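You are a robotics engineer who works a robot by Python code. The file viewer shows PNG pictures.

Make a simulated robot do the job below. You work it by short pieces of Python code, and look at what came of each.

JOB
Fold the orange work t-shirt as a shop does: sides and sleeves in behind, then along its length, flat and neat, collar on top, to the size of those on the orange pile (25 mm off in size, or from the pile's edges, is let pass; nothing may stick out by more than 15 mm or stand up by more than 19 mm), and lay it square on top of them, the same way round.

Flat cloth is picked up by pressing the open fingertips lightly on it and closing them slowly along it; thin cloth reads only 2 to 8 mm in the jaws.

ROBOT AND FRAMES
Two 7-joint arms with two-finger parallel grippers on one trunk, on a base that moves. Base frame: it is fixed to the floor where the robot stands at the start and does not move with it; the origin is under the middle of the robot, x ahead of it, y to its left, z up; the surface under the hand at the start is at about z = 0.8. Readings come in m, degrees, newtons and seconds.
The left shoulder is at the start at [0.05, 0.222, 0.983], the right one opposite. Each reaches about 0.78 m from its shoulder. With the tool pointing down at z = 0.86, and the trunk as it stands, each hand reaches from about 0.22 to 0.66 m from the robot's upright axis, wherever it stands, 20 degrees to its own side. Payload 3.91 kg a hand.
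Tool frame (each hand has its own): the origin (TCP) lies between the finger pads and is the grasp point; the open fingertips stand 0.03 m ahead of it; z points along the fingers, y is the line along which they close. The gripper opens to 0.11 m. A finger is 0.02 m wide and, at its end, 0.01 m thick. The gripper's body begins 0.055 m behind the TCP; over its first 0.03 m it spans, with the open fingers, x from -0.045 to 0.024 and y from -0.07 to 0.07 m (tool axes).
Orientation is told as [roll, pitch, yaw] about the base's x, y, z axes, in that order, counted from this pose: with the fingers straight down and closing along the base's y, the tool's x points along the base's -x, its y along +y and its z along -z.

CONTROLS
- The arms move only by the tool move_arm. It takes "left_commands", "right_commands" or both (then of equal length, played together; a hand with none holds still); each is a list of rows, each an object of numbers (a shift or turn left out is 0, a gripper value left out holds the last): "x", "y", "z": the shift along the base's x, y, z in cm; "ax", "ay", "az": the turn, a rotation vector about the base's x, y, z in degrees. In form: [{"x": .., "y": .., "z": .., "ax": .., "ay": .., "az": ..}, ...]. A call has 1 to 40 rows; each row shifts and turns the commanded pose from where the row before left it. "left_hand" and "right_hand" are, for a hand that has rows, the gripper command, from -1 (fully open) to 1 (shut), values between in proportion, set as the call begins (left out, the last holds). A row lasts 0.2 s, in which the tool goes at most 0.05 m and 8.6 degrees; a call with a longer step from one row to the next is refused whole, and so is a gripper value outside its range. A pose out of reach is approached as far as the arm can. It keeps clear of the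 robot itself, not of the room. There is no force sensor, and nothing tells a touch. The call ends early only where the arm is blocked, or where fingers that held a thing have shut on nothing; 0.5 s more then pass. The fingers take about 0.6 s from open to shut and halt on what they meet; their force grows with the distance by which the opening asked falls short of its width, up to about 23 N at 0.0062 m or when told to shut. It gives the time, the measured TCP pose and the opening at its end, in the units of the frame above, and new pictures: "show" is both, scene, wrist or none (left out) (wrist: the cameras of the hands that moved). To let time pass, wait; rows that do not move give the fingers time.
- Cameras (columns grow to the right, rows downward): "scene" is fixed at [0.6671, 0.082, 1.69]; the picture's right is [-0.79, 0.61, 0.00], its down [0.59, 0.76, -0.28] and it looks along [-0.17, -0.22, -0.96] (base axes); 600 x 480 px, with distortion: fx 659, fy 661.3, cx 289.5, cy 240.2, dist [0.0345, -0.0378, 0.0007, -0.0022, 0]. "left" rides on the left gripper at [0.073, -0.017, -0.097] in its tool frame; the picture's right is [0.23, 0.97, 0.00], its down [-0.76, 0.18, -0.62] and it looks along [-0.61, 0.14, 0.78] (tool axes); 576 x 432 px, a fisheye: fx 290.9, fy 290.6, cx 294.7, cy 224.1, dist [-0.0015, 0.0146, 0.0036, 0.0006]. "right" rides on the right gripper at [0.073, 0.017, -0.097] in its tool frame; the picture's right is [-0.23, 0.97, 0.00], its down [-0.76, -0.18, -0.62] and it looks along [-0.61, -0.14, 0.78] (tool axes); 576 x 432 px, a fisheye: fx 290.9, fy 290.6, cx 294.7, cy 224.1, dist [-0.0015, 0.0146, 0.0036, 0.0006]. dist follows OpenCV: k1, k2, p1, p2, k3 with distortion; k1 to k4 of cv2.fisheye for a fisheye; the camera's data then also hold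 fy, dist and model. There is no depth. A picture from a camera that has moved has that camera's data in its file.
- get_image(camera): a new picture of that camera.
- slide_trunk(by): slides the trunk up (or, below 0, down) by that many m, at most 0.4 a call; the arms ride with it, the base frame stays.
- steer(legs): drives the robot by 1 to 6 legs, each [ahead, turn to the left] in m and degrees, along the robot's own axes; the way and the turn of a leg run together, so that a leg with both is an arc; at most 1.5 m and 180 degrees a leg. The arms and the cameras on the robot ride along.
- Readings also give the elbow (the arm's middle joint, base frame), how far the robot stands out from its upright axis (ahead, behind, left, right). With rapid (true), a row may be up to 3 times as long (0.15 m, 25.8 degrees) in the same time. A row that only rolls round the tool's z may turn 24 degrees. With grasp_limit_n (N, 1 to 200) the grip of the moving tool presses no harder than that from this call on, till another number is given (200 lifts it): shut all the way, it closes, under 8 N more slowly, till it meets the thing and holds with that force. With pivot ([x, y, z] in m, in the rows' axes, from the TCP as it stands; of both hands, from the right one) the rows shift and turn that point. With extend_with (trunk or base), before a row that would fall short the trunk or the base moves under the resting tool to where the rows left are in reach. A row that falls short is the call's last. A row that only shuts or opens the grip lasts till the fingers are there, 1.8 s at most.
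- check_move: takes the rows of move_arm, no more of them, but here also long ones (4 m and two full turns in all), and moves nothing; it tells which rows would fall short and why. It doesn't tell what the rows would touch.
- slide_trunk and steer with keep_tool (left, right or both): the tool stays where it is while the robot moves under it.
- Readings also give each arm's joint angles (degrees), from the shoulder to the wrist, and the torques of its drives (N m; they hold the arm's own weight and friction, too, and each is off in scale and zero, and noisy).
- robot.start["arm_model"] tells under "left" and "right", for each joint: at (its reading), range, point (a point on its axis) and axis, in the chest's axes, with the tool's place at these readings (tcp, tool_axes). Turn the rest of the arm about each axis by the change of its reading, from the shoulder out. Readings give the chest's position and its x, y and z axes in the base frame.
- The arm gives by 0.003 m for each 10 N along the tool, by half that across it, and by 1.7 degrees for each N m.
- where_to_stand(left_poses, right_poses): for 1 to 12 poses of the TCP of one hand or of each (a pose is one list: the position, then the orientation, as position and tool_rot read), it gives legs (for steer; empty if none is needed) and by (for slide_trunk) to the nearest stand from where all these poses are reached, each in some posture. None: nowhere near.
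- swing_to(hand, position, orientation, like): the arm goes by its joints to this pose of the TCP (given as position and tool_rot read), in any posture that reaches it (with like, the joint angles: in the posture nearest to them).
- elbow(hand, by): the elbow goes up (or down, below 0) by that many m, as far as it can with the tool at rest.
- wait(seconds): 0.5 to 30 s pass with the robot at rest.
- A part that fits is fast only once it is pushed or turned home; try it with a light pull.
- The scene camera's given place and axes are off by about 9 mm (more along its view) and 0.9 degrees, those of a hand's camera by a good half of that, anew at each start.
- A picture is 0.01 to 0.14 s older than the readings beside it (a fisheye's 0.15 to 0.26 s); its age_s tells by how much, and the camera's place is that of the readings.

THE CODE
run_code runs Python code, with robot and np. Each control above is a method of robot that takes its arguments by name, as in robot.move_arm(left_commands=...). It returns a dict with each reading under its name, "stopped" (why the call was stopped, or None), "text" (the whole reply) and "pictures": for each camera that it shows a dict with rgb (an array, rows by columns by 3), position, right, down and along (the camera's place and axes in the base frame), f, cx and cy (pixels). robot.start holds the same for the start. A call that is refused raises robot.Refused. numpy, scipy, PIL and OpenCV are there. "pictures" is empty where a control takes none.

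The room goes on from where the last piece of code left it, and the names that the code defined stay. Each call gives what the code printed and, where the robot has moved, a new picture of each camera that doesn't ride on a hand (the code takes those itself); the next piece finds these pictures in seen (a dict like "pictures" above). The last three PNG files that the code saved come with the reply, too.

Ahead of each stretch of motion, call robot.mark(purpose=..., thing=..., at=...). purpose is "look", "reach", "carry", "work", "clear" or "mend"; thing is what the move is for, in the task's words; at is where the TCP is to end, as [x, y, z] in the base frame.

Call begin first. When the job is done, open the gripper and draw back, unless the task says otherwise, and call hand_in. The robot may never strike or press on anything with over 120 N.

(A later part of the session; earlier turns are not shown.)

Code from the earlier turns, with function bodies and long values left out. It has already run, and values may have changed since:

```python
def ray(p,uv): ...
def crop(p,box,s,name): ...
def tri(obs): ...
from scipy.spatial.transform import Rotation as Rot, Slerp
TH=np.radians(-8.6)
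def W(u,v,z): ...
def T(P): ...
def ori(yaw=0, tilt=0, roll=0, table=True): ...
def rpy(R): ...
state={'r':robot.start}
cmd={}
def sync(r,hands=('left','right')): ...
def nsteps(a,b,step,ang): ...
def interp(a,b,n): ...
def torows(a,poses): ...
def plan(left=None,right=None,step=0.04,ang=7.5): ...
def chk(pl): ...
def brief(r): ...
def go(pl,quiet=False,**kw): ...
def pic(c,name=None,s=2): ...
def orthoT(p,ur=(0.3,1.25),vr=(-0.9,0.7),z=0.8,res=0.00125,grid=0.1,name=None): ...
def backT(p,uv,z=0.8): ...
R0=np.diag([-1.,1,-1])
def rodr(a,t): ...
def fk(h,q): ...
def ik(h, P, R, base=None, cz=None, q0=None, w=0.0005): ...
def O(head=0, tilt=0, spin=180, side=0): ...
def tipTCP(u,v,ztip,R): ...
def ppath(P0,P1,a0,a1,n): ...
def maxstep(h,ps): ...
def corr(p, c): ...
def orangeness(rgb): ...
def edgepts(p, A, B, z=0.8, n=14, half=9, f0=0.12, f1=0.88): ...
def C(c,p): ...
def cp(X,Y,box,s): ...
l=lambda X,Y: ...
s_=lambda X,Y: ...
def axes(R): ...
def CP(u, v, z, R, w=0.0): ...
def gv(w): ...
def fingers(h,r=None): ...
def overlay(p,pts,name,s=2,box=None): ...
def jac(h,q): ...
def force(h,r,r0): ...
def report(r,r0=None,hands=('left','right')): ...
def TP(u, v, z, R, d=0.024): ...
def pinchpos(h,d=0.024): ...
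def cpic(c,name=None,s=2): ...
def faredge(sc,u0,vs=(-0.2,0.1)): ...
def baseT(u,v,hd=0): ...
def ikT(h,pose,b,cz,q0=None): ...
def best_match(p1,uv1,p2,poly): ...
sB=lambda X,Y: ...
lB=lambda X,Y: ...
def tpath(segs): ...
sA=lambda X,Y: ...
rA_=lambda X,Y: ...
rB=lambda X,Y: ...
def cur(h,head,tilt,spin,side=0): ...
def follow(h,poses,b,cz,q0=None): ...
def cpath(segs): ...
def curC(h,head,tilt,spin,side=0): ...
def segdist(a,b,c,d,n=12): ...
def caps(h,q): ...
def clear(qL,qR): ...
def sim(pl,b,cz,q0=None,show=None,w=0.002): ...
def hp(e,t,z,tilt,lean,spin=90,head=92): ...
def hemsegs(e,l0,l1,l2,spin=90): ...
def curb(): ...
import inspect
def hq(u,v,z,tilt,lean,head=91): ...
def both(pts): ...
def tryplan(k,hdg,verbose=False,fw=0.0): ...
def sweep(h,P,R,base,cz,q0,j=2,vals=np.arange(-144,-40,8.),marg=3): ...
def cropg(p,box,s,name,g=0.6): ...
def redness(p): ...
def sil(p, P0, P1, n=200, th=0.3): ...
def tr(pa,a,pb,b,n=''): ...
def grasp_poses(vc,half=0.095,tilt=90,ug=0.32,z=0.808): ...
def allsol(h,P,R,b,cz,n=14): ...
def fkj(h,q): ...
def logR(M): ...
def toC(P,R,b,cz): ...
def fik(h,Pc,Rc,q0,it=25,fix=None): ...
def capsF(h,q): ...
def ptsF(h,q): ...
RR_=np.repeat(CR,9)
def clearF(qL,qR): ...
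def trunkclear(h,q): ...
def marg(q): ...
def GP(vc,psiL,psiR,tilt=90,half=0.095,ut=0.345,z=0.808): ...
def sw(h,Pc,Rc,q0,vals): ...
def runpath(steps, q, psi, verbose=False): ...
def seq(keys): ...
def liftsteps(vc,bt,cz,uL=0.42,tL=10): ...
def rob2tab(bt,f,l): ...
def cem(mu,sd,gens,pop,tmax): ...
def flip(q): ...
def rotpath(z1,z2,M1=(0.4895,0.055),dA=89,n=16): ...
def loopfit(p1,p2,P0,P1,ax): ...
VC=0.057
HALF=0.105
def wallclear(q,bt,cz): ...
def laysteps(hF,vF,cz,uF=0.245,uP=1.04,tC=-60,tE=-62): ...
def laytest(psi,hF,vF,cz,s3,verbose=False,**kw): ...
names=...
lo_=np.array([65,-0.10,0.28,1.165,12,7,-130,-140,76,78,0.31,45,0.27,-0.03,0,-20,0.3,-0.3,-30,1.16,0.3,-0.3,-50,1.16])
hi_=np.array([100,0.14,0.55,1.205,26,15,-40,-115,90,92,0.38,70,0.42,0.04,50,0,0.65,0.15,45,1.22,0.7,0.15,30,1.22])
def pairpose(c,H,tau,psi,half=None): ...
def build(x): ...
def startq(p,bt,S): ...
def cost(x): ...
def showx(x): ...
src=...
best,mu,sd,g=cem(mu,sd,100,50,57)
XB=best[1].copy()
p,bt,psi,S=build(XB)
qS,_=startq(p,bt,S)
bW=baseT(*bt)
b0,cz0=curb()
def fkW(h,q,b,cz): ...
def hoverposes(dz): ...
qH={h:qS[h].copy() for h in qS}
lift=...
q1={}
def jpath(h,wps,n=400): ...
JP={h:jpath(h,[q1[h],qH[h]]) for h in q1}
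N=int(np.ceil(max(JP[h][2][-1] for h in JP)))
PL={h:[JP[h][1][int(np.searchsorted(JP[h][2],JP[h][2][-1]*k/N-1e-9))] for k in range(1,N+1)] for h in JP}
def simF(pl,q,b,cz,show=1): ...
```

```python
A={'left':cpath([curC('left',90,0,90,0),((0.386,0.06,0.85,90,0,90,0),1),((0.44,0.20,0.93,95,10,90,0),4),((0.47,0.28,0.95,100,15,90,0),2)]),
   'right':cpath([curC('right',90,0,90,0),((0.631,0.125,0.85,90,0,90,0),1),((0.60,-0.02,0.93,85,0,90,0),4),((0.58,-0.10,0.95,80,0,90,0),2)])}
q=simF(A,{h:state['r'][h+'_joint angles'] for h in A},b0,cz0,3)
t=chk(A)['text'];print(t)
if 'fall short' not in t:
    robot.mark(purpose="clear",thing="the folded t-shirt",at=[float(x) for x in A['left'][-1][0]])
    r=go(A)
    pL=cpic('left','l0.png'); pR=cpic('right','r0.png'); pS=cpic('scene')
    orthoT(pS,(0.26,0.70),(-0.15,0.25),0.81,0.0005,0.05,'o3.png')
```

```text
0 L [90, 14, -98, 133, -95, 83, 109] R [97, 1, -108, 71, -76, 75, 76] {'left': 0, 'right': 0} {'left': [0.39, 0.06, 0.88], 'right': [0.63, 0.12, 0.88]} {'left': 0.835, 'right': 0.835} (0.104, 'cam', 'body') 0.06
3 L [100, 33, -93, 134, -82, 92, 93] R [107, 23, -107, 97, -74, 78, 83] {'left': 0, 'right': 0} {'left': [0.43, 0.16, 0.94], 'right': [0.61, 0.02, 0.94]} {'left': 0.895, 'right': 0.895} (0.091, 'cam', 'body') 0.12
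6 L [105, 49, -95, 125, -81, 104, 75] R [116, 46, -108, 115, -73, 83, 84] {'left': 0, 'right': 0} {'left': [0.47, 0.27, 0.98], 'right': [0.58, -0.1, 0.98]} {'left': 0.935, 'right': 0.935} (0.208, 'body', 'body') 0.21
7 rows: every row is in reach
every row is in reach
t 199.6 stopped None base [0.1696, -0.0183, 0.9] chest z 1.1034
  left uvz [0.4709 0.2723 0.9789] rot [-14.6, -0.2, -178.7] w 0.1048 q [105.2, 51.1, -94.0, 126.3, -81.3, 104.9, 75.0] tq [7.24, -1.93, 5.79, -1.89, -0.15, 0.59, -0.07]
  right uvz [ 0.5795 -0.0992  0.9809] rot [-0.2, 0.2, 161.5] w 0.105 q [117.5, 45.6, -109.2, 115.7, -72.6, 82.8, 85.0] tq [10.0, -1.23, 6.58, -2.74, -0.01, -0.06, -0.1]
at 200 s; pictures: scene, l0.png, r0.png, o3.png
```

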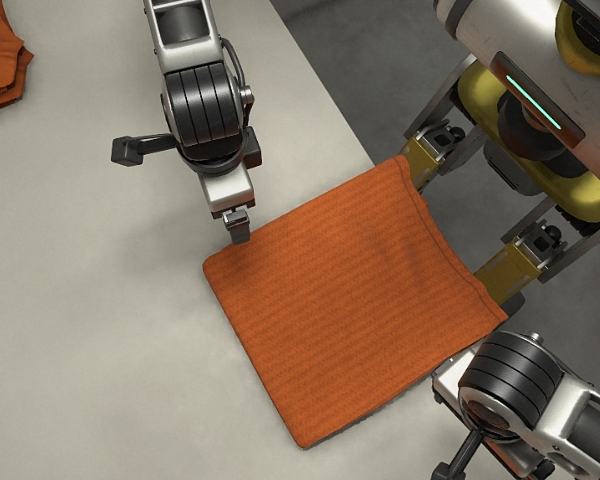

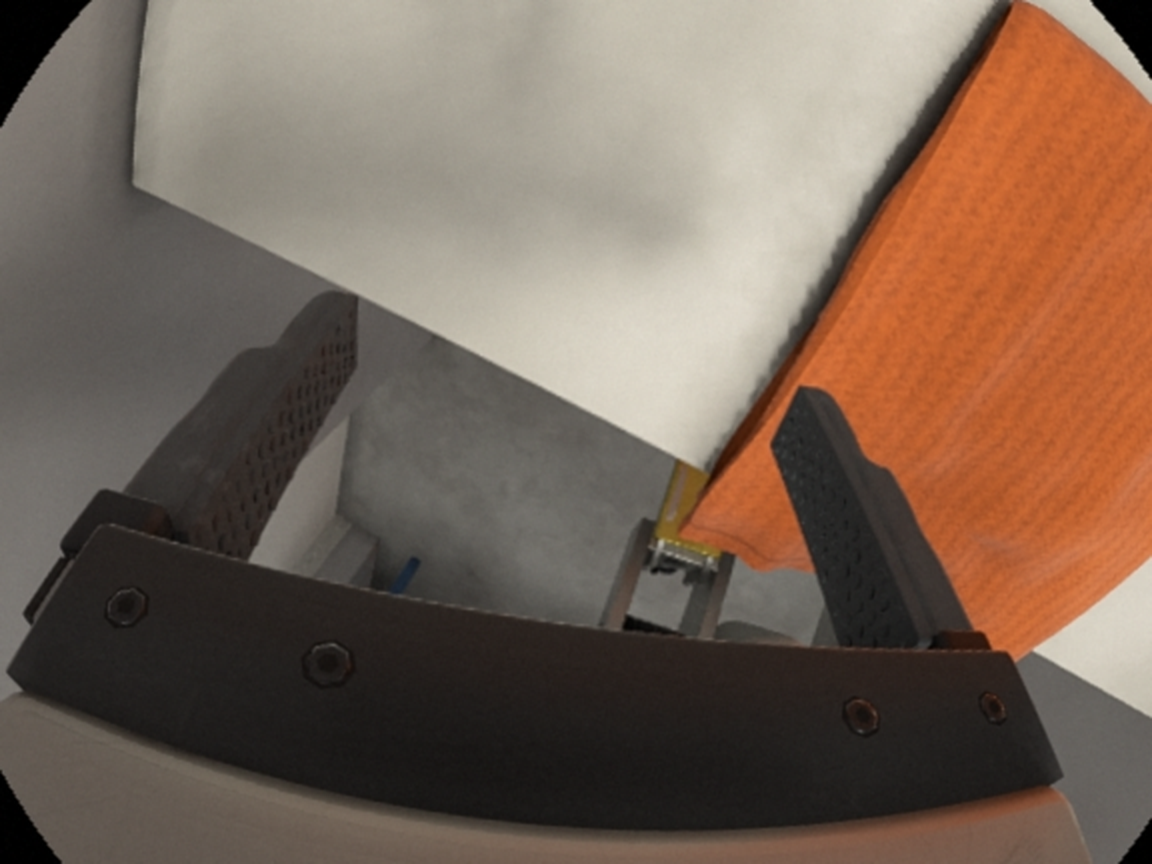

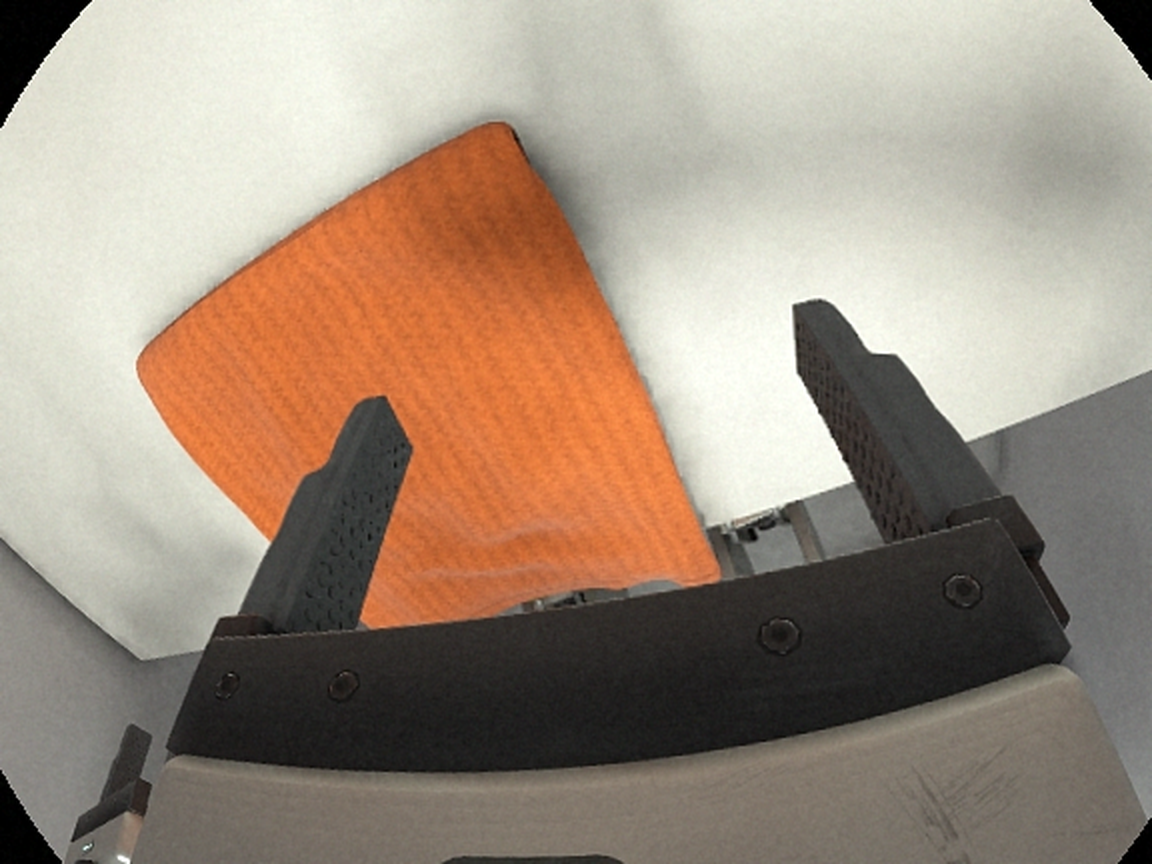

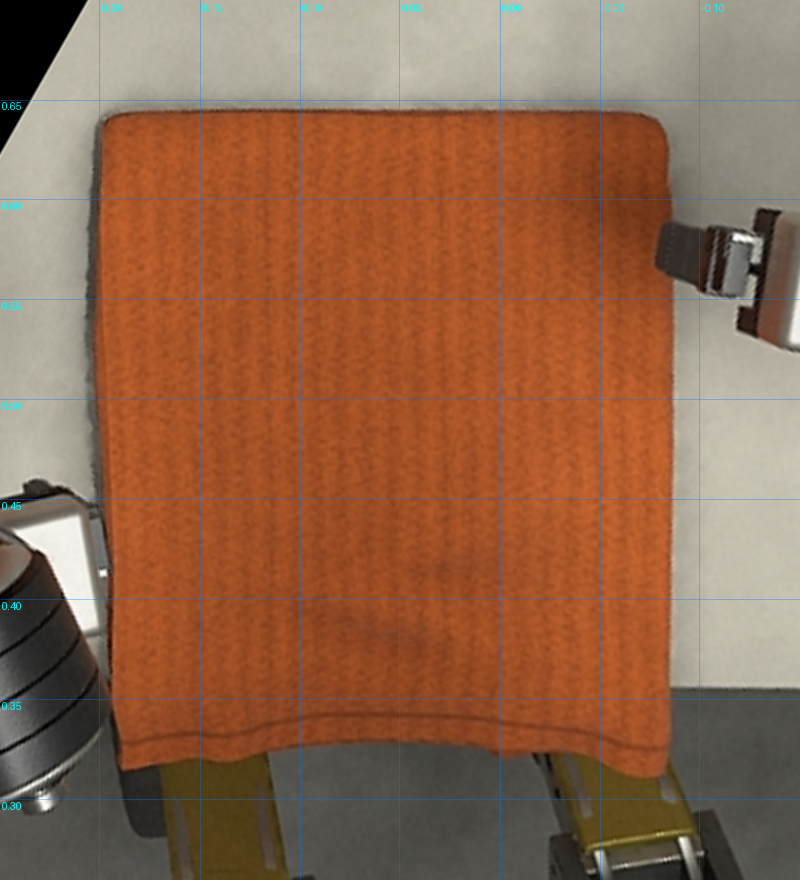

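```python
VC=0.055
def baseuv():
    x,y,h=state['r']['robot x, y, heading']; P=T(np.array([x,y,0])); return (P[0],P[1],h-np.degrees(TH))
u0,v0,h0=baseuv(); tu,tv,th_=0.042,VC-0.40,85.5
a0,a1=np.radians([h0,th_])
Mx=np.array([[-(np.sin(a1)-np.sin(a0)),-np.cos(a1)],[-(np.cos(a0)-np.cos(a1)),-np.sin(a1)]])
Rr,d=np.linalg.solve(Mx,[tu-u0,tv-v0]); legs=[[-float(Rr*(a1-a0)),float(th_-h0)],[-float(d),0]]
print(baseuv(),legs)
robot.mark(purpose="reach",thing="collar end of the folded t-shirt",at=W(0.32,VC+0.105,0.81).tolist())
r=robot.steer(legs=legs); sync(r); brief(r); print(baseuv(),r['stopped'],r['text'][:200])
r=robot.slide_trunk(by=float(1.175-r['chest position'][2])); sync(r); brief(r)
pL=cpic('left','l0.png'); pR=cpic('right','r0.png')
```

```text
(np.float64(0.17042957901059208), np.float64(0.007266952474892931), np.float64(9.5)) [[-0.1756667797042188, 76.0], [-0.23275759702566207, 0]]
t 204.4 stopped None base [-0.0196, -0.3543, 74.6] chest z 1.1034
  left uvz [-0.141   0.0076  0.9799] rot [-15.2, 0.4, -104.6] w 0.1048 q [105.2, 50.6, -94.1, 126.4, -81.6, 105.2, 75.5] tq [6.77, -1.3, 5.72, -2.15, -0.17, 0.48, -0.09]
  right uvz [0.2451 0.0105 0.9812] rot [-0.1, 0.3, -124.4] w 0.105 q [117.4, 45.5, -109.2, 115.5, -72.7, 82.8, 84.9] tq [10.19, -1.03, 6.36, -2.46, -0.13, -0.1, -0.04]
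(np.float64(0.033600747113584975), np.float64(-0.3532472785364509), np.float64(83.19999999999999)) None time_s: 204.4
left_position: [-0.1383, 0.0286, 0.9799]
left_tool_rot: [-15.2, 0.4, -104.6]
left_width: 0.1048
left_joint angles: [105.2, 50.6, -94.1, 126.4, -81.6, 105.2, 75.5]
left_joint torques: [6.
t 205.8 stopped None base [-0.0196, -0.3543, 74.6] chest z 1.175
  left uvz [-0.1409  0.0091  1.0497] rot [-15.2, 0.1, -104.6] w 0.1048 q [105.2, 50.6, -94.3, 126.3, -81.7, 105.0, 75.5] tq [7.25, -1.2, 6.28, -2.25, -0.05, 0.58, -0.16]
  right uvz [0.245  0.0118 1.0512] rot [0.0, 0.1, -124.4] w 0.105 q [117.5, 45.4, -109.4, 115.6, -72.6, 82.7, 84.9] tq [10.71, -0.83, 6.86, -2.58, -0.01, 0.08, -0.07]
at 206 s; pictures: scene, l0.png, r0.png
```

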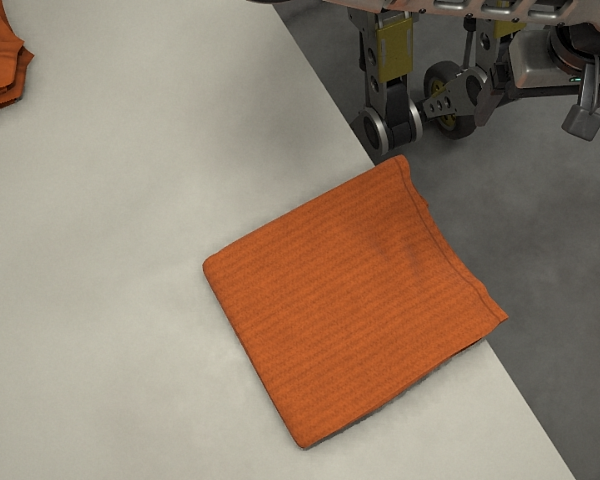

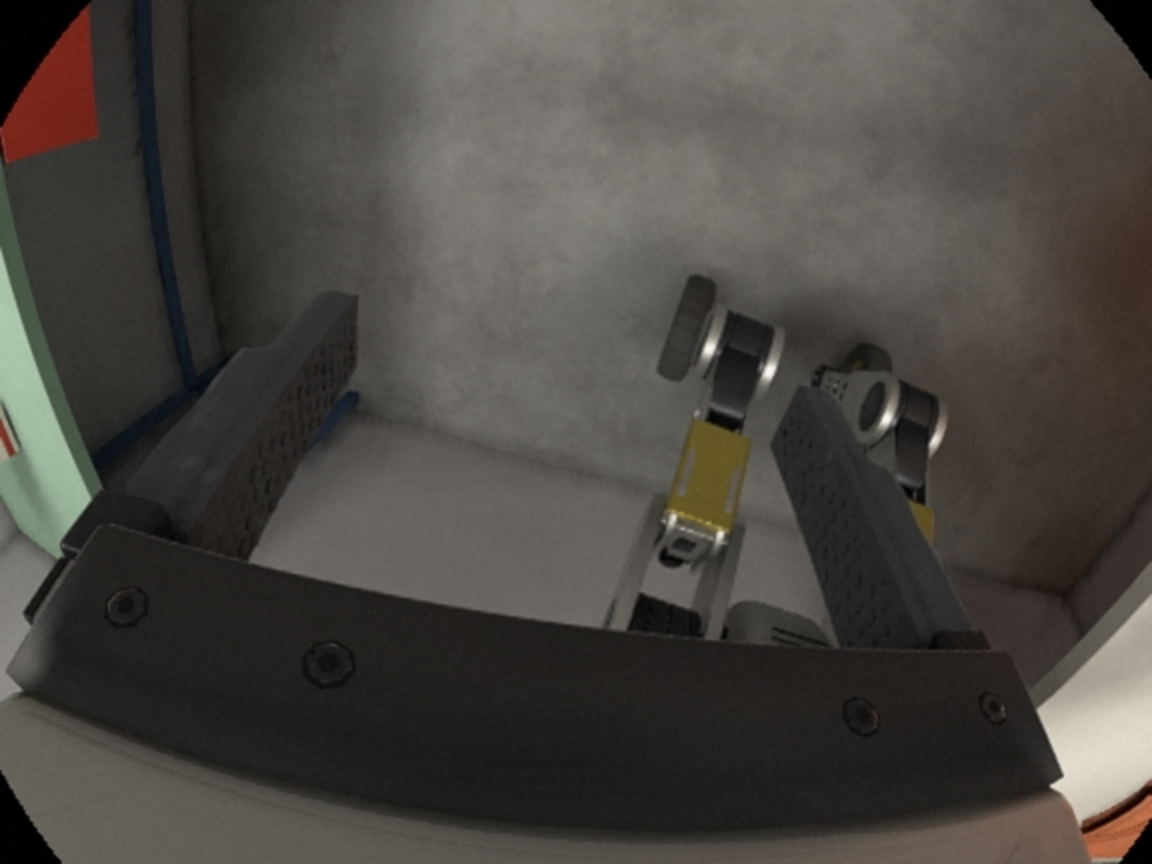

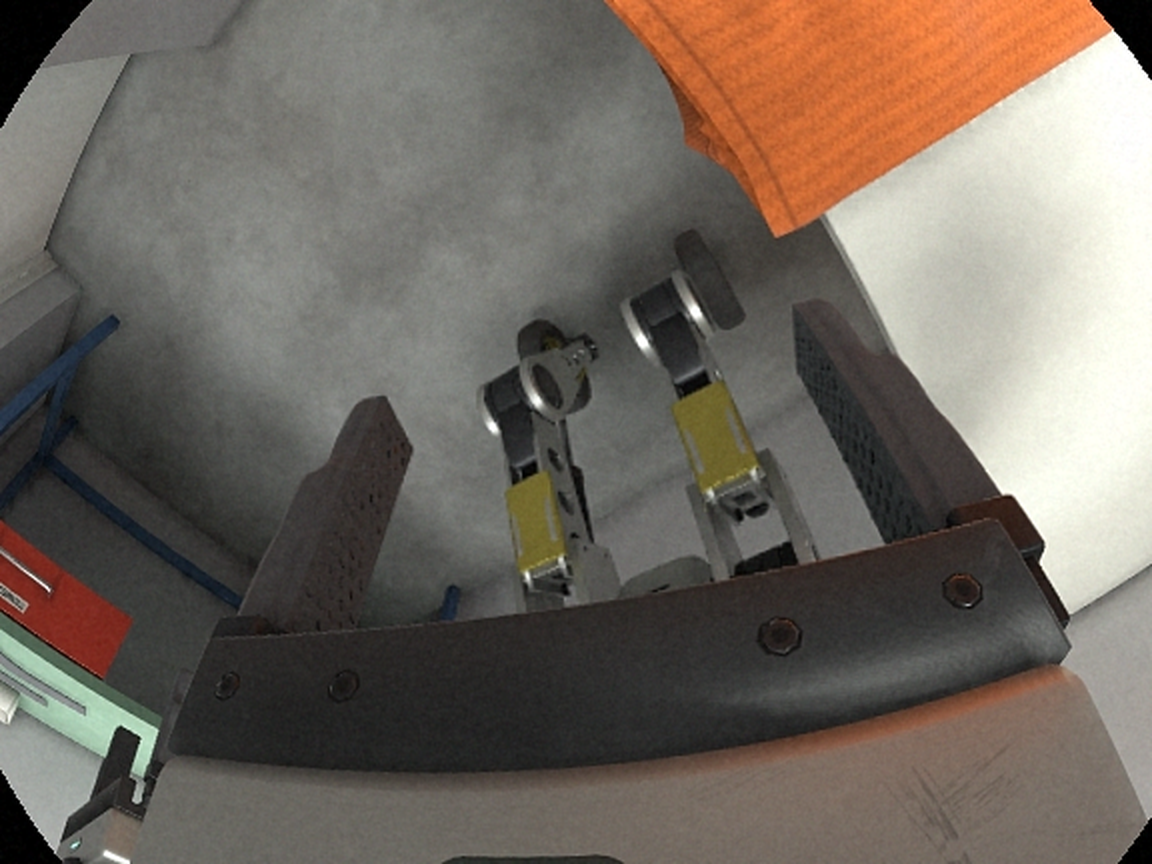

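```python
u0,v0,h0=baseuv()
for k,v in (('th',h0),('ua',u0),('dv',VC-v0),('cz',1.175)):
    i=names.index(k); lo_[i]=hi_[i]=v
mu=np.clip(XB,lo_,hi_); sd=(hi_-lo_)*0.1
best,mu,sd,g=cem(mu,sd,100,50,40); print(g,best[0]); q,w=showx(best[1])
XB=best[1].copy(); p,bt,psi,S=build(XB); qS,_=startq(p,bt,S); bW,czW=curb()
def hoverposes(s):
    a=pairpose((0.283-0.03*s,VC,0.80+0.11*s),0,{'left':p['t0'],'right':p['t0R']-12*s},psi)
    b=pairpose((0.283-0.10*s,VC+0.02*s,0.80+0.10*s),0,{'left':p['t0']-10*s,'right':p['t0R']},psi)
    return {'right':a['right'],'left':b['left']}
qH={h:qS[h].copy() for h in qS}
for s in np.linspace(0.1,1,10):
    P=hoverposes(s)
    for h in qH: qH[h],n=fik(h,*toC(*P[h],bW,czW),qH[h],20)
print(qH['left'].astype(int),qH['right'].astype(int),clearF(qH['left'],qH['right']))
qc={h:np.array(state['r'][h+'_joint angles']) for h in qH}
for h,o in (('right',qc['left']),('left',qH['right'])):
    for s in np.linspace(0,1,9):
        q=qc[h]*(1-s)+qH[h]*s; P,R=fkW(h,q,bW,czW)
        print(h,round(s,2),T(P).round(2),clearF(q,o) if h=='left' else clearF(o,q),round(trunkclear(h,q),2))
```

```text
47 0.837987554665256
2.678733231542788e-05 {'th': 83.2, 'ua': 0.034, 'dv': 0.408, 'cz': 1.175, 'pL': 20.032, 'pR': 15.0, 'sL': -82.979, 'sR': -136.627, 't0': 76.448, 't0R': 78.001, 'uA': 0.331, 'tA': 51.371, 'u1': 0.271, 'v1': -0.028, 't1': 8.413, 'H1': -19.016, 'f2': 0.466, 'l2': -0.113, 't2': -5.422, 'z2': 1.175, 'f3': 0.56, 'l3': -0.134, 't3': -13.347, 'z3': 1.164}
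0 [0.28, 0.06, 0.8] 0 (76, 78) L [23, 7, -82, 85, -47, -16, 160] 0 [-0.19, -0.15, 0.9] R [62, -12, -136, 30, 46, -99, -129] 0 [0.21, -0.07, 1.03] (0.039, 'body', 'fore') 0.06
1 [0.34, 0.06, 0.8] 0 (76, 78) L [25, -1, -83, 76, -46, -16, 160] 0 [-0.14, -0.15, 0.91] R [68, -3, -136, 43, 46, -98, -125] 0 [0.26, -0.06, 1.05] (0.051, 'body', 'fore') 0.06
2 [0.33, 0.06, 0.85] 0 (68, 69) L [46, -1, -98, 89, -16, -36, 153] 0 [-0.13, -0.07, 0.97] R [80, 5, -131, 65, 50, -100, -121] 0 [0.31, -0.04, 1.11] (0.06, 'body', 'fore') 0.09
3 [0.33, 0.06, 0.9] 0 (59, 60) L [59, -4, -99, 97, 4, -49, 145] 0 [-0.11, -0.03, 1.02] R [90, 12, -125, 78, 54, -100, -122] 0 [0.34, -0.04, 1.16] (0.059, 'body', 'fore') 0.1
4 [0.33, 0.06, 0.95] 0 (51, 51) L [70, -7, -96, 100, 23, -59, 139] 0 [-0.09, -0.01, 1.08] R [97, 19, -120, 86, 59, -98, -124] 0 [0.38, -0.06, 1.2] (0.052, 'body', 'fore') 0.11
5 [0.32, 0.05, 1.0] -4 (40, 40) L [82, -7, -90, 104, 45, -67, 128] 0 [-0.09, 0.0, 1.14] R [102, 24, -112, 89, 68, -100, -125] 0 [0.4, -0.07, 1.23] (0.048, 'body', 'fore') 0.11
6 [0.3, 0.04, 1.05] -9 (29, 29) L [92, -8, -83, 103, 64, -75, 117] 0 [-0.08, 0.0, 1.19] R [107, 29, -105, 89, 76, -101, -125] 0 [0.42, -0.09, 1.25] (0.047, 'body', 'fore') 0.11
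7 [0.29, 0.03, 1.1] -14 (19, 19) L [101, -9, -77, 99, 78, -85, 106] 0 [-0.08, -0.0, 1.24] R [111, 33, -98, 89, 84, -102, -123] 0 [0.44, -0.11, 1.27] (0.051, 'body', 'fore') 0.11
8 [0.27, 0.03, 1.15] -19 (8, 8) L [109, -11, -71, 93, 89, -96, 96] 0 [-0.07, -0.02, 1.28] R [114, 36, -92, 87, 91, -103, -119] 0 [0.45, -0.12, 1.28] (0.059, 'body', 'up') 0.1
9 [0.24, 0.06, 1.16] -30 (1, 1) L [108, -1, -70, 97, 91, -99, 76] 0 [-0.12, -0.0, 1.28] R [114, 32, -91, 79, 93, -101, -110] 0 [0.43, -0.11, 1.28] (0.083, 'body', 'fore') 0.11
10 [0.2, 0.1, 1.17] -42 (-5, -5) L [107, 8, -70, 99, 91, -102, 55] 0 [-0.17, 0.0, 1.27] R [114, 28, -90, 73, 93, -99, -99] 0 [0.41, -0.1, 1.29] (0.107, 'body', 'fore') 0.14
11 [0.22, 0.14, 1.17] -54 (-9, -9) L [105, 9, -72, 90, 86, -98, 32] 0 [-0.18, 0.01, 1.26] R [112, 28, -91, 66, 90, -96, -94] 0 [0.41, -0.1, 1.28] (0.116, 'body', 'fore') 0.21
12 [0.23, 0.19, 1.16] -66 (-13, -13) L [103, 8, -73, 78, 83, -93, 8] 0 [-0.17, 0.01, 1.25] R [111, 26, -92, 58, 87, -93, -87] 0 [0.41, -0.09, 1.28] (0.12, 'body', 'wr') 0.23
13 [0.22, 0.2, 1.17] -74 (-23, -23) L [104, 12, -75, 83, 77, -90, -1] 0 [-0.19, 0.01, 1.25] R [112, 32, -92, 72, 83, -87, -70] 0 [0.43, -0.11, 1.27] (0.12, 'body', 'wr') 0.23
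14 [0.21, 0.2, 1.18] -81 (-34, -34) L [104, 17, -76, 88, 71, -84, -10] 0 [-0.22, 0.01, 1.25] R [113, 36, -92, 84, 76, -83, -52] 0 [0.45, -0.12, 1.28] (0.12, 'body', 'wr') 0.24
15 [0.19, 0.21, 1.19] -89 (-45, -45) L [102, 23, -77, 93, 65, -75, -19] 0 [-0.25, 0.0, 1.24] R [115, 37, -94, 93, 66, -82, -34] 0 [0.45, -0.12, 1.28] (0.12, 'body', 'wr') 0.25
[ 52  28 -98 121  -9 -38 148] [  86   -1 -123   67   55 -108 -123] (0.046, 'body', 'fore')
right 0.0 [0.25 0.01 1.05] (0.206, 'body', 'body') 0.24
right 0.12 [0.15 0.03 1.04] (0.144, 'body', 'body') 0.25
right 0.25 [0.07 0.08 1.06] (0.109, 'body', 'fing') 0.25
right 0.38 [0.03 0.15 1.07] (0.11, 'body', 'body') 0.26
right 0.5 [0.04 0.22 1.06] (0.135, 'body', 'body') 0.26
right 0.62 [0.09 0.28 1.03] (0.167, 'body', 'fore') 0.25
right 0.75 [0.15 0.28 0.98] (0.153, 'body', 'fore') 0.25
right 0.88 [0.21 0.24 0.93] (0.143, 'body', 'fore') 0.24
right 1.0 [0.24 0.16 0.92] (0.134, 'body', 'fore') 0.22
left 0.0 [-0.14  0.01  1.05] (0.134, 'body', 'fore') 0.21
left 0.12 [-0.07 -0.03  1.01] (0.097, 'body', 'fore') 0.18
left 0.25 [-0.   -0.07  1.  ] (0.071, 'body', 'fore') 0.14
left 0.38 [ 0.06 -0.1   1.01] (0.048, 'body', 'fore') 0.11
left 0.5 [ 0.11 -0.11  1.02] (0.025, 'body', 'fore') 0.09
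left 0.62 [ 0.15 -0.09  1.03] (0.01, 'body', 'fore') 0.1
left 0.75 [ 0.17 -0.07  1.01] (0.014, 'body', 'fore') 0.1
left 0.88 [ 0.18 -0.04  0.97] (0.039, 'body', 'fore') 0.09
left 1.0 [ 0.17 -0.04  0.91] (0.046, 'body', 'fore') 0.09
at 206 s; pictures: none, as the robot has not moved
```

```python
def swing(h,P,q):
    r=robot.swing_to(hand=h,position=[float(x) for x in P[0]],orientation=[float(x) for x in P[1].as_euler('xyz',degrees=True)],like=[float(x) for x in q])
    sync(r,[h]); brief(r); return r
P=hoverposes(1.0)
try:
    r=swing('right',P['right'],qH['right']); print(r['text'][:150]); pR=cpic('right','r0.png')
except robot.Refused as e: print('refused',e)
```

```text
t 212.6 stopped None base [-0.0196, -0.3543, 74.6] chest z 1.175
  left uvz [-0.1408  0.0093  1.0505] rot [-15.2, 0.2, -104.6] w 0.1048 q [105.3, 50.5, -94.2, 126.3, -81.6, 105.1, 75.5] tq [6.65, -1.6, 6.01, -2.1, -0.1, 0.52, -0.12]
  right uvz [0.2371 0.1557 0.9173] rot [66.5, 6.0, -85.0] w 0.105 q [85.4, -0.6, -122.3, 67.6, 54.4, -109.8, -123.9] tq [13.57, -0.99, 4.42, -1.85, -0.64, -0.74, 0.01]
time_s: 212.6
left_position: [-0.1378, 0.0302, 1.0505]
left_tool_rot: [-15.2, 0.2, -104.6]
left_width: 0.1048
left_joint angles: [105.3, 50.5, -94.2,
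at 213 s; pictures: scene, r0.png
```

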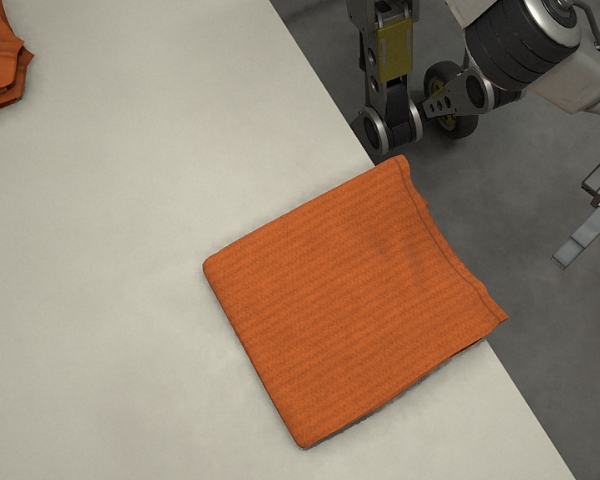

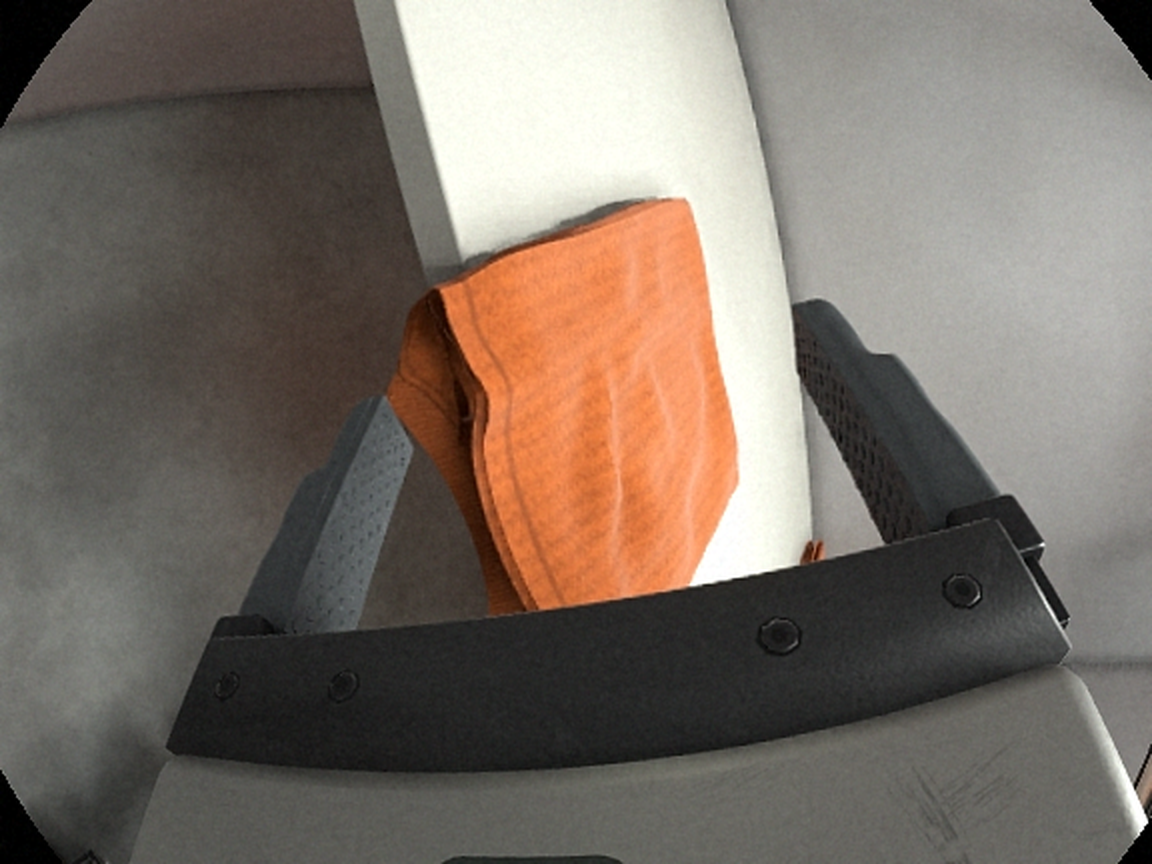

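```python
pR_a=pR
def hoverL(s): return pairpose((0.283-0.13*s,VC+0.02*s,0.80+0.05*s),0,p['t0']-8*s,psi)['left']
q=qS['left'].copy()
for s in np.linspace(0.1,1,10): q,n=fik('left',*toC(*hoverL(s),bW,czW),q,20)
qL=q; print(qL.astype(int),n)
qr=np.array(state['r']['right_joint angles']); cl=[]
for s in np.linspace(0,1,9):
    q=qc['left']*(1-s)+qL*s; P,R=fkW('left',q,bW,czW); cl.append(clearF(q,qr)[0])
    print(round(s,2),T(P).round(2),clearF(q,qr),round(trunkclear('left',q),2))
if min(cl)>0.035:
    try:
        r=swing('left',hoverL(1),qL); pL=cpic('left','l0.png'); pR=cpic('right','r0.png')
    except robot.Refused as e: print('refused',e)
```

```text
[ 42  34 -95 116 -24 -27 153] 1.976814937695373e-06
0.0 [-0.14  0.01  1.05] (0.134, 'body', 'fore') 0.21
0.12 [-0.08 -0.02  1.01] (0.095, 'body', 'fore') 0.19
0.25 [-0.02 -0.06  0.98] (0.067, 'body', 'fore') 0.15
0.38 [ 0.04 -0.08  0.98] (0.043, 'body', 'fore') 0.13
0.5 [ 0.09 -0.09  0.98] (0.025, 'body', 'fore') 0.11
0.62 [ 0.12 -0.08  0.98] (0.021, 'body', 'fore') 0.11
0.75 [ 0.15 -0.06  0.96] (0.037, 'body', 'fore') 0.11
0.88 [ 0.15 -0.04  0.92] (0.065, 'body', 'fore') 0.09
1.0 [ 0.14 -0.04  0.86] (0.081, 'body', 'fore') 0.09
at 213 s; pictures: none, as the robot has not moved
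```

```python
def hoverL(s): return pairpose((0.283-0.18*s,VC+0.03*s,0.80+0.0*s),0,p['t0']-10*s,psi)['left']
q=qS['left'].copy()
for s in np.linspace(0.1,1,10): q,n=fik('left',*toC(*hoverL(s),bW,czW),q,20)
qL=q; print(qL.astype(int),n); cl=[]
for s in np.linspace(0,1,9):
    q=qc['left']*(1-s)+qL*s; P,R=fkW('left',q,bW,czW); cl.append(clearF(q,qr)[0])
    print(round(s,2),T(P).round(2),clearF(q,qr),round(trunkclear('left',q),2))
if min(cl)>0.035 and qL[5]<-10:
    try:
        r=swing('left',hoverL(1),qL); pL=cpic('left','l0.png'); pR=cpic('right','r0.png')
    except robot.Refused as e: print('refused',e)
```

```text
[ 34  41 -90 110 -34 -16 157] 6.90360342557247e-06
0.0 [-0.14  0.01  1.05] (0.134, 'body', 'fore') 0.21
0.12 [-0.09 -0.02  1.  ] (0.094, 'body', 'fore') 0.2
0.25 [-0.03 -0.05  0.98] (0.062, 'body', 'fore') 0.17
0.38 [ 0.02 -0.06  0.96] (0.038, 'body', 'fore') 0.14
0.5 [ 0.06 -0.07  0.95] (0.023, 'body', 'fore') 0.13
0.62 [ 0.09 -0.06  0.94] (0.026, 'body', 'fore') 0.13
0.75 [ 0.11 -0.04  0.91] (0.053, 'body', 'fore') 0.13
0.88 [ 0.11 -0.03  0.87] (0.084, 'body', 'fore') 0.1
1.0 [ 0.09 -0.03  0.81] (0.106, 'body', 'fore') 0.09
at 213 s; pictures: none, as the robot has not moved
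```

```python
def hoverL(s): return pairpose((0.283-0.15*s,VC+0.01*s,0.80+0.02*s),0,p['t0']-10*s,psi)['left']
q=qS['left'].copy()
for s in np.linspace(0.1,1,10): q,n=fik('left',*toC(*hoverL(s),bW,czW),q,20)
qL=q; print(qL.astype(int),n,min(clearF(qc['left']*(1-s)+qL*s,qr)[0] for s in np.linspace(0,1,15)))
try:
    r=swing('left',hoverL(1),qL); pL=cpic('left','l0.png'); pR=cpic('right','r0.png')
except robot.Refused as e: print('refused',e)
```

```text
[ 37  36 -95 114 -29 -25 153] 2.134526127083695e-06 0.026
t 216.0 stopped None base [-0.0196, -0.3543, 74.6] chest z 1.1748
  left uvz [ 0.1174 -0.0467  0.8261] rot [-68.0, -7.7, 100.1] w 0.1048 q [37.1, 36.7, -95.0, 114.6, -29.7, -25.5, 153.7] tq [4.76, 0.69, 4.83, 5.88, -0.27, 0.59, -0.16]
  right uvz [0.2371 0.1557 0.9174] rot [66.5, 6.0, -85.0] w 0.105 q [85.4, -0.6, -122.3, 67.6, 54.4, -109.8, -123.9] tq [13.82, -0.3, 4.25, -1.93, -0.64, -0.74, -0.05]
at 216 s; pictures: scene, l0.png, r0.png
```

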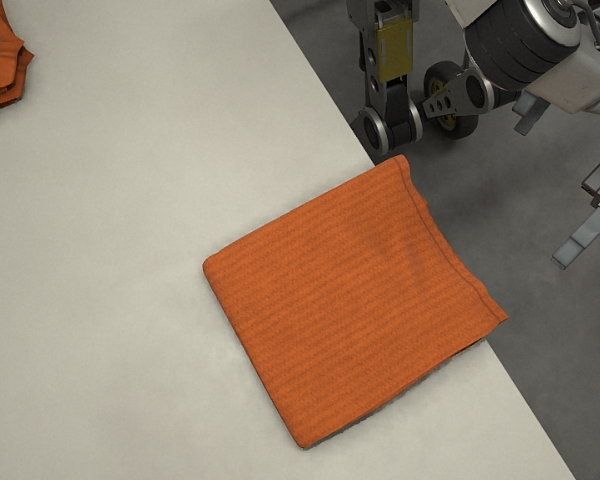

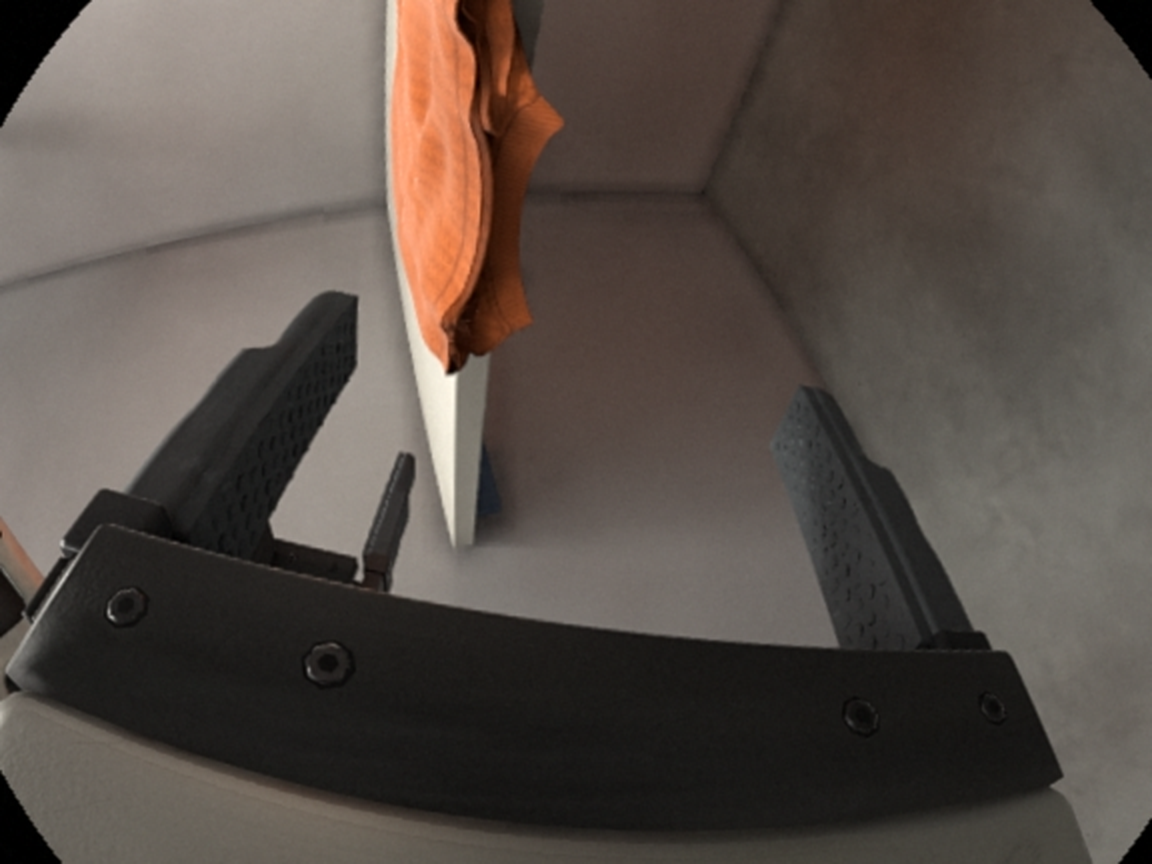

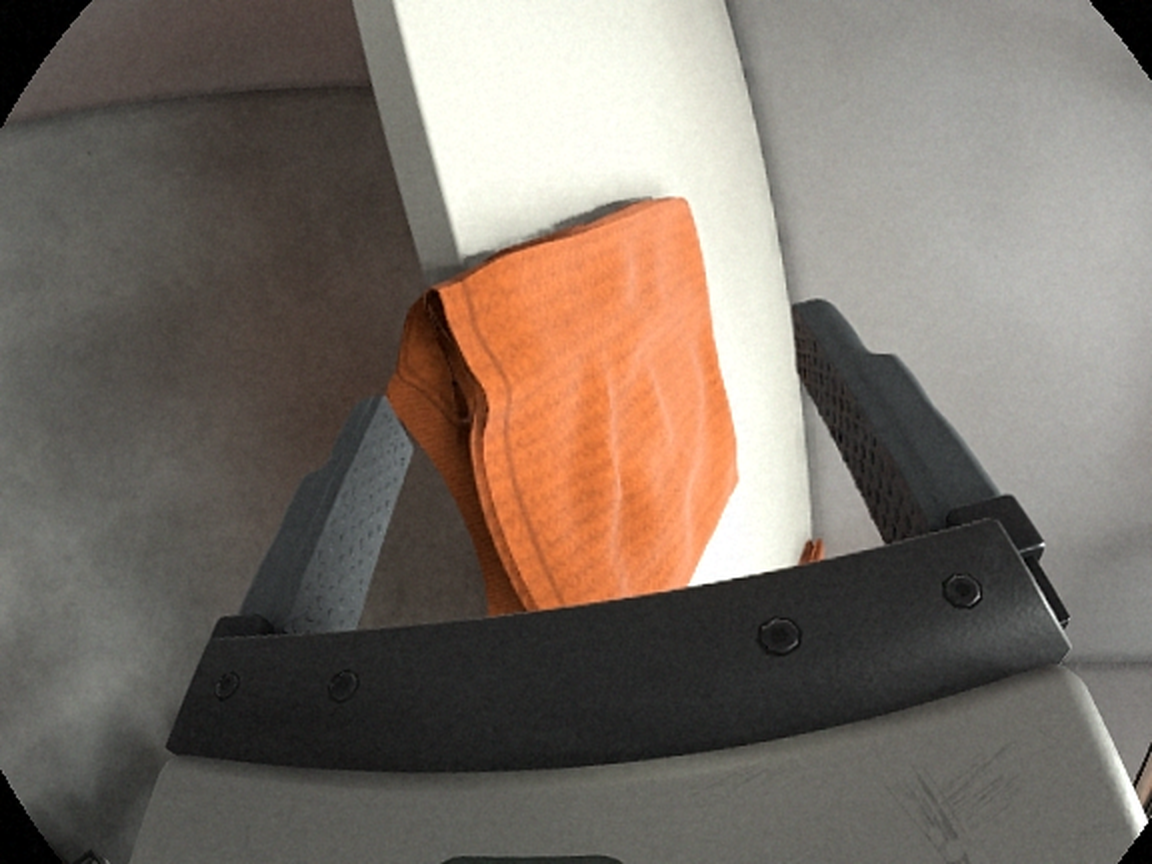

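```python
pL_a,pR_a=pL,pR
Pg=pairpose((0.272,VC,0.80),0,{'left':77,'right':78},psi)
pl=plan(left=[Pg['left']],right=[Pg['right']],step=0.03)
qc={h:state['r'][h+'_joint angles'] for h in pl}
q=simF(pl,qc,*curb(),2)
t=chk(pl)['text'];print(t)
if 'fall short' not in t:
    r=go(pl,left_hand=-1,right_hand=-1); pL=cpic('left','l0.png'); pR=cpic('right','r0.png')
```

```text
0 L [34, 31, -92, 110, -32, -24, 154] R [81, -2, -124, 62, 52, -108, -124] {'left': 0, 'right': 0} {'left': [0.15, -0.05, 0.82], 'right': [0.24, 0.16, 0.89]} {'left': 0.768, 'right': 0.841} (0.094, 'body', 'fore') 0.07
2 L [29, 21, -88, 100, -38, -21, 157] R [73, -7, -130, 50, 49, -105, -125] {'left': 0, 'right': 0} {'left': [0.2, -0.05, 0.81], 'right': [0.25, 0.16, 0.85]} {'left': 0.753, 'right': 0.789} (0.065, 'body', 'fore') 0.08
4 L [22, 9, -81, 87, -48, -15, 161] R [61, -14, -135, 27, 45, -99, -131] {'left': 0, 'right': 0} {'left': [0.26, -0.06, 0.8], 'right': [0.25, 0.16, 0.8]} {'left': 0.738, 'right': 0.736} (0.035, 'body', 'fore') 0.06
5 rows: every row is in reach
every row is in reach
t 217.4 stopped None base [-0.0196, -0.3543, 74.6] chest z 1.1752
  left uvz [ 0.2557 -0.0558  0.8045] rot [-77.3, -4.5, 100.8] w 0.11 q [18.6, 9.1, -76.6, 87.9, -36.8, -12.4, 144.2] tq [3.95, -6.31, 2.66, 7.55, -0.22, 0.7, -0.1]
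  right uvz [0.2546 0.1554 0.8034] rot [79.0, 3.1, -84.0] w 0.11 q [59.8, -14.2, -130.2, 26.4, 39.2, -100.4, -132.3] tq [13.05, -1.3, 1.46, -2.09, -0.82, -0.64, 0.08]
at 217 s; pictures: scene, l0.png, r0.png
```

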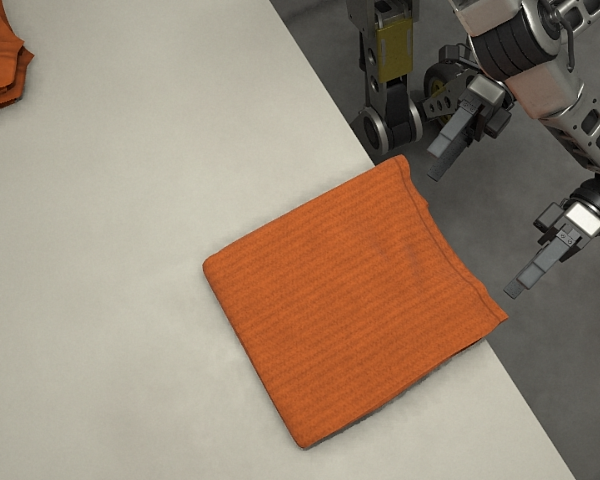

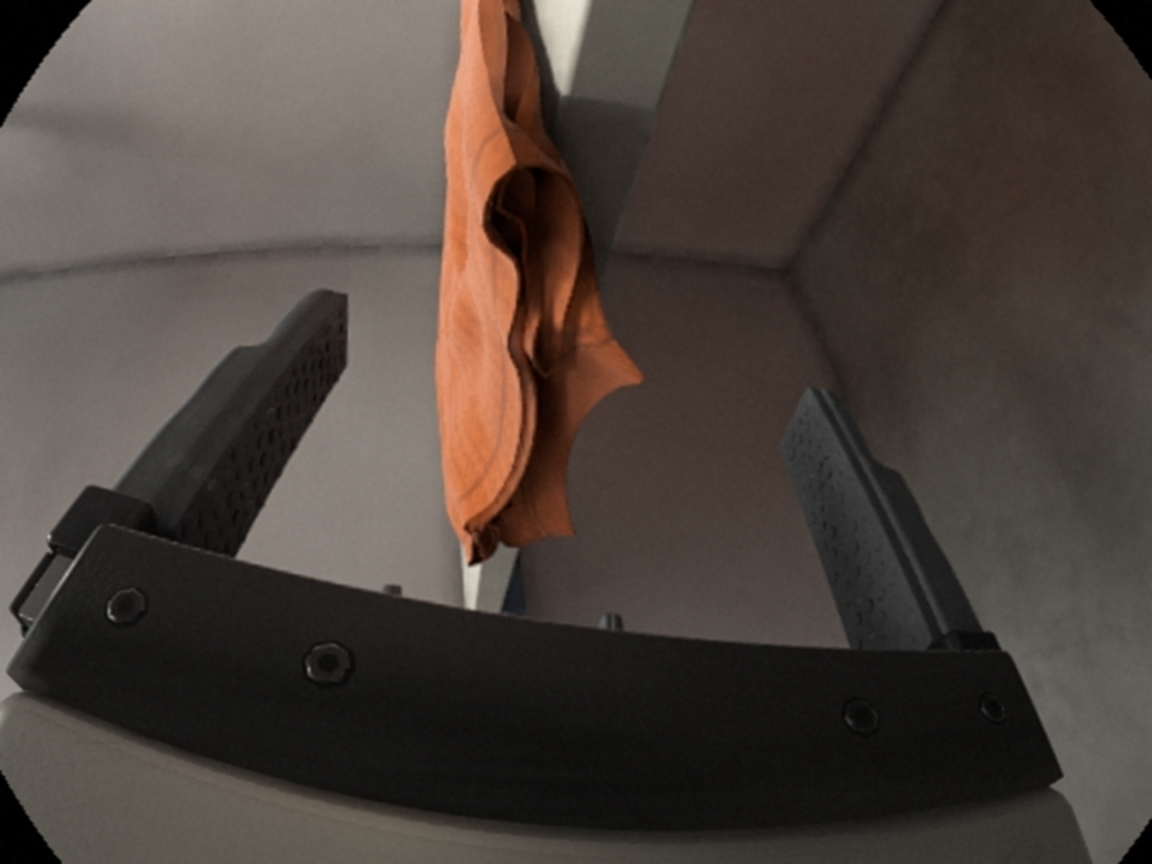

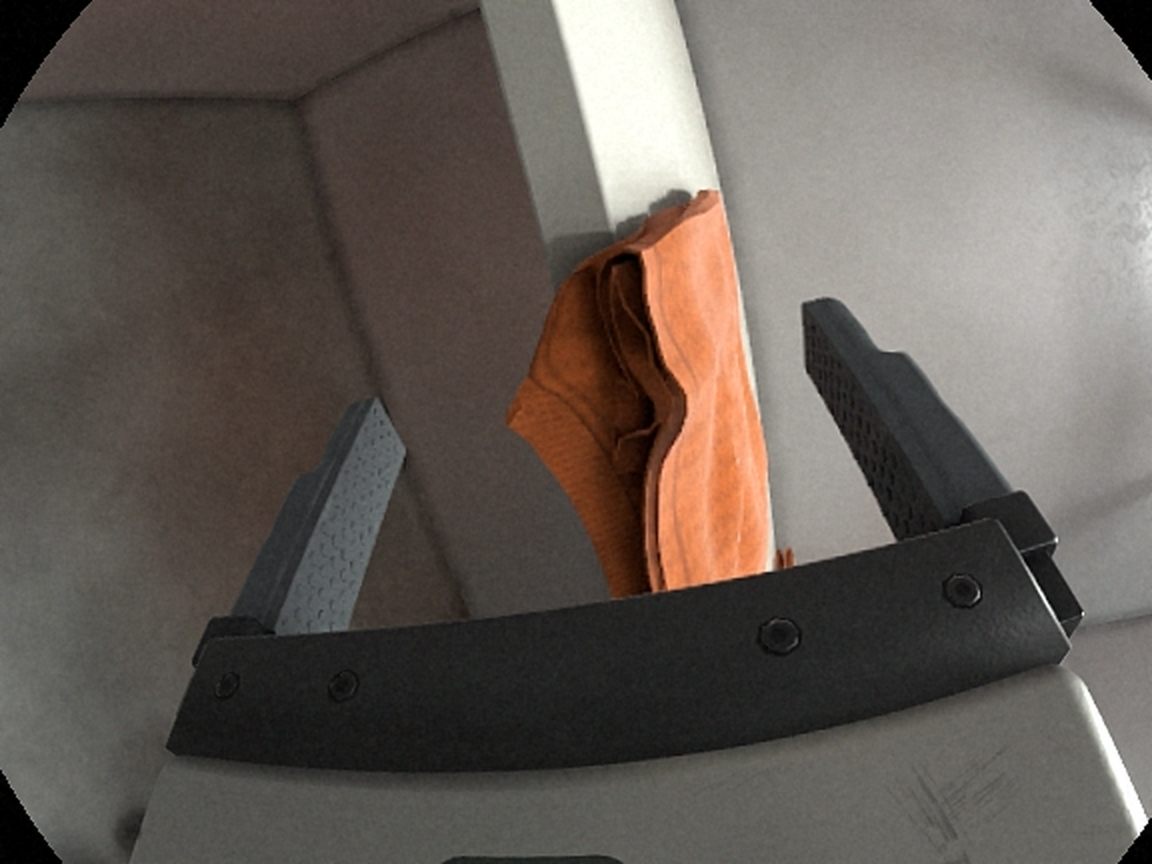

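```python
report(r)
def trn(obs,n=''):
    X,e=tri([(pp,(a[0]/2,a[1]/2)) for pp,a in obs]);print(n,T(X).round(4),[x.ravel().tolist() for x in e]); return T(X)
trn([(pL_a,(564,124)),(pL,(643,379))],'tip -v')
trn([(pL_a,(531,322)),(pL,(574,534)),(pR,(507,422))],'tip +v')
trn([(pR_a,(438,288)),(pR,(634,252)),(pL,(472,566))],'hem corner +v')
trn([(pR_a,(412,310)),(pR,(570,277)),(pL_a,(486,354))],'shoulder +v')
trn([(pL_a,(541,96)),(pL,(612,340))],'neck -v')
trn([(pR_a,(398,370)),(pR,(530,378))],'neck +v')
def onplane(pp,uv,ax,val):
    d=T(ray(pp,[(uv[0]/2,uv[1]/2)])[0]); c=T(pp['position']); return (c+d*(val-c[ax])/d[ax]).round(4)
print('table top edge R',[onplane(pR,x,0,0.355).tolist() for x in [(556,10),(585,120),(610,225)]],'bottom',[onplane(pR,x,0,0.355).tolist() for x in [(483,10),(520,150),(550,270)]])
print('table top edge Ra',[onplane(pR_a,x,2,0.80).tolist() for x in [(400,10),(430,130),(458,250)]])
print('table top edge L',[onplane(pL,x,0,0.355).tolist() for x in [(590,5),(572,85)]],'bottom',[onplane(pL,x,0,0.355).tolist() for x in [(692,5),(615,250)]])
print('L at v=-0.075',[onplane(pL,x,1,-0.075).tolist() for x in [(520,168),(570,178)]],' v=-0.05',[onplane(pL,x,1,-0.05).tolist() for x in [(593,260),(490,230)]])
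print(T(pL['position']),T(pR['position']))
cropg(pL,(200,20,340,290),4,'c1.png',0.7);cropg(pR,(240,80,400,300),4,'c2.png',0.7)
```

```text
left err mm [0.2 0.4 0.7] w 0.11 F    right err mm [-0.4  0.1 -0.2] w 0.11 F    
tip -v [ 0.3062 -0.0115  0.7655] [[-1.2, 0.1], [1.7, 0.1]]
tip +v [0.3155 0.1407 0.7561] [[-0.6, -0.2], [2.0, 0.9], [2.1, -0.9]]
hem corner +v [0.3184 0.1873 0.8115] [[-1.6, 0.4], [3.9, -1.1], [1.1, -0.5]]
shoulder +v [0.3272 0.1813 0.7833] [[-2.1, -1.3], [-2.1, 2.4], [-2.1, -0.9]]
neck -v [ 0.3112 -0.0241  0.778 ] [[-1.5, 0.0], [2.2, 0.2]]
neck +v [0.3284 0.1514 0.7616] [[0.1, 0.7], [-0.1, -1.0]]
table top edge R [[0.355, 0.2785, 0.7958], [0.355, 0.2348, 0.7958], [0.355, 0.1953, 0.7955]] bottom [[0.355, 0.2886, 0.7694], [0.355, 0.2306, 0.7696], [0.355, 0.1837, 0.7692]]
table top edge Ra [[0.356, 0.3232, 0.8], [0.3558, 0.2591, 0.8], [0.3527, 0.1996, 0.8]]
table top edge L [[0.355, -0.1086, 0.7978], [0.355, -0.0841, 0.7976]] bottom [[0.355, -0.1143, 0.7713], [0.355, -0.0236, 0.77]]
L at v=-0.075 [[0.3213, -0.075, 0.813], [0.3184, -0.075, 0.8011]]  v=-0.05 [[0.3173, -0.05, 0.7901], [0.3283, -0.05, 0.8174]]
[ 0.1994924  -0.14938784  0.83138158] [0.14754455 0.20246265 0.84282013]
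at 217 s; pictures: c1.png, c2.png
```

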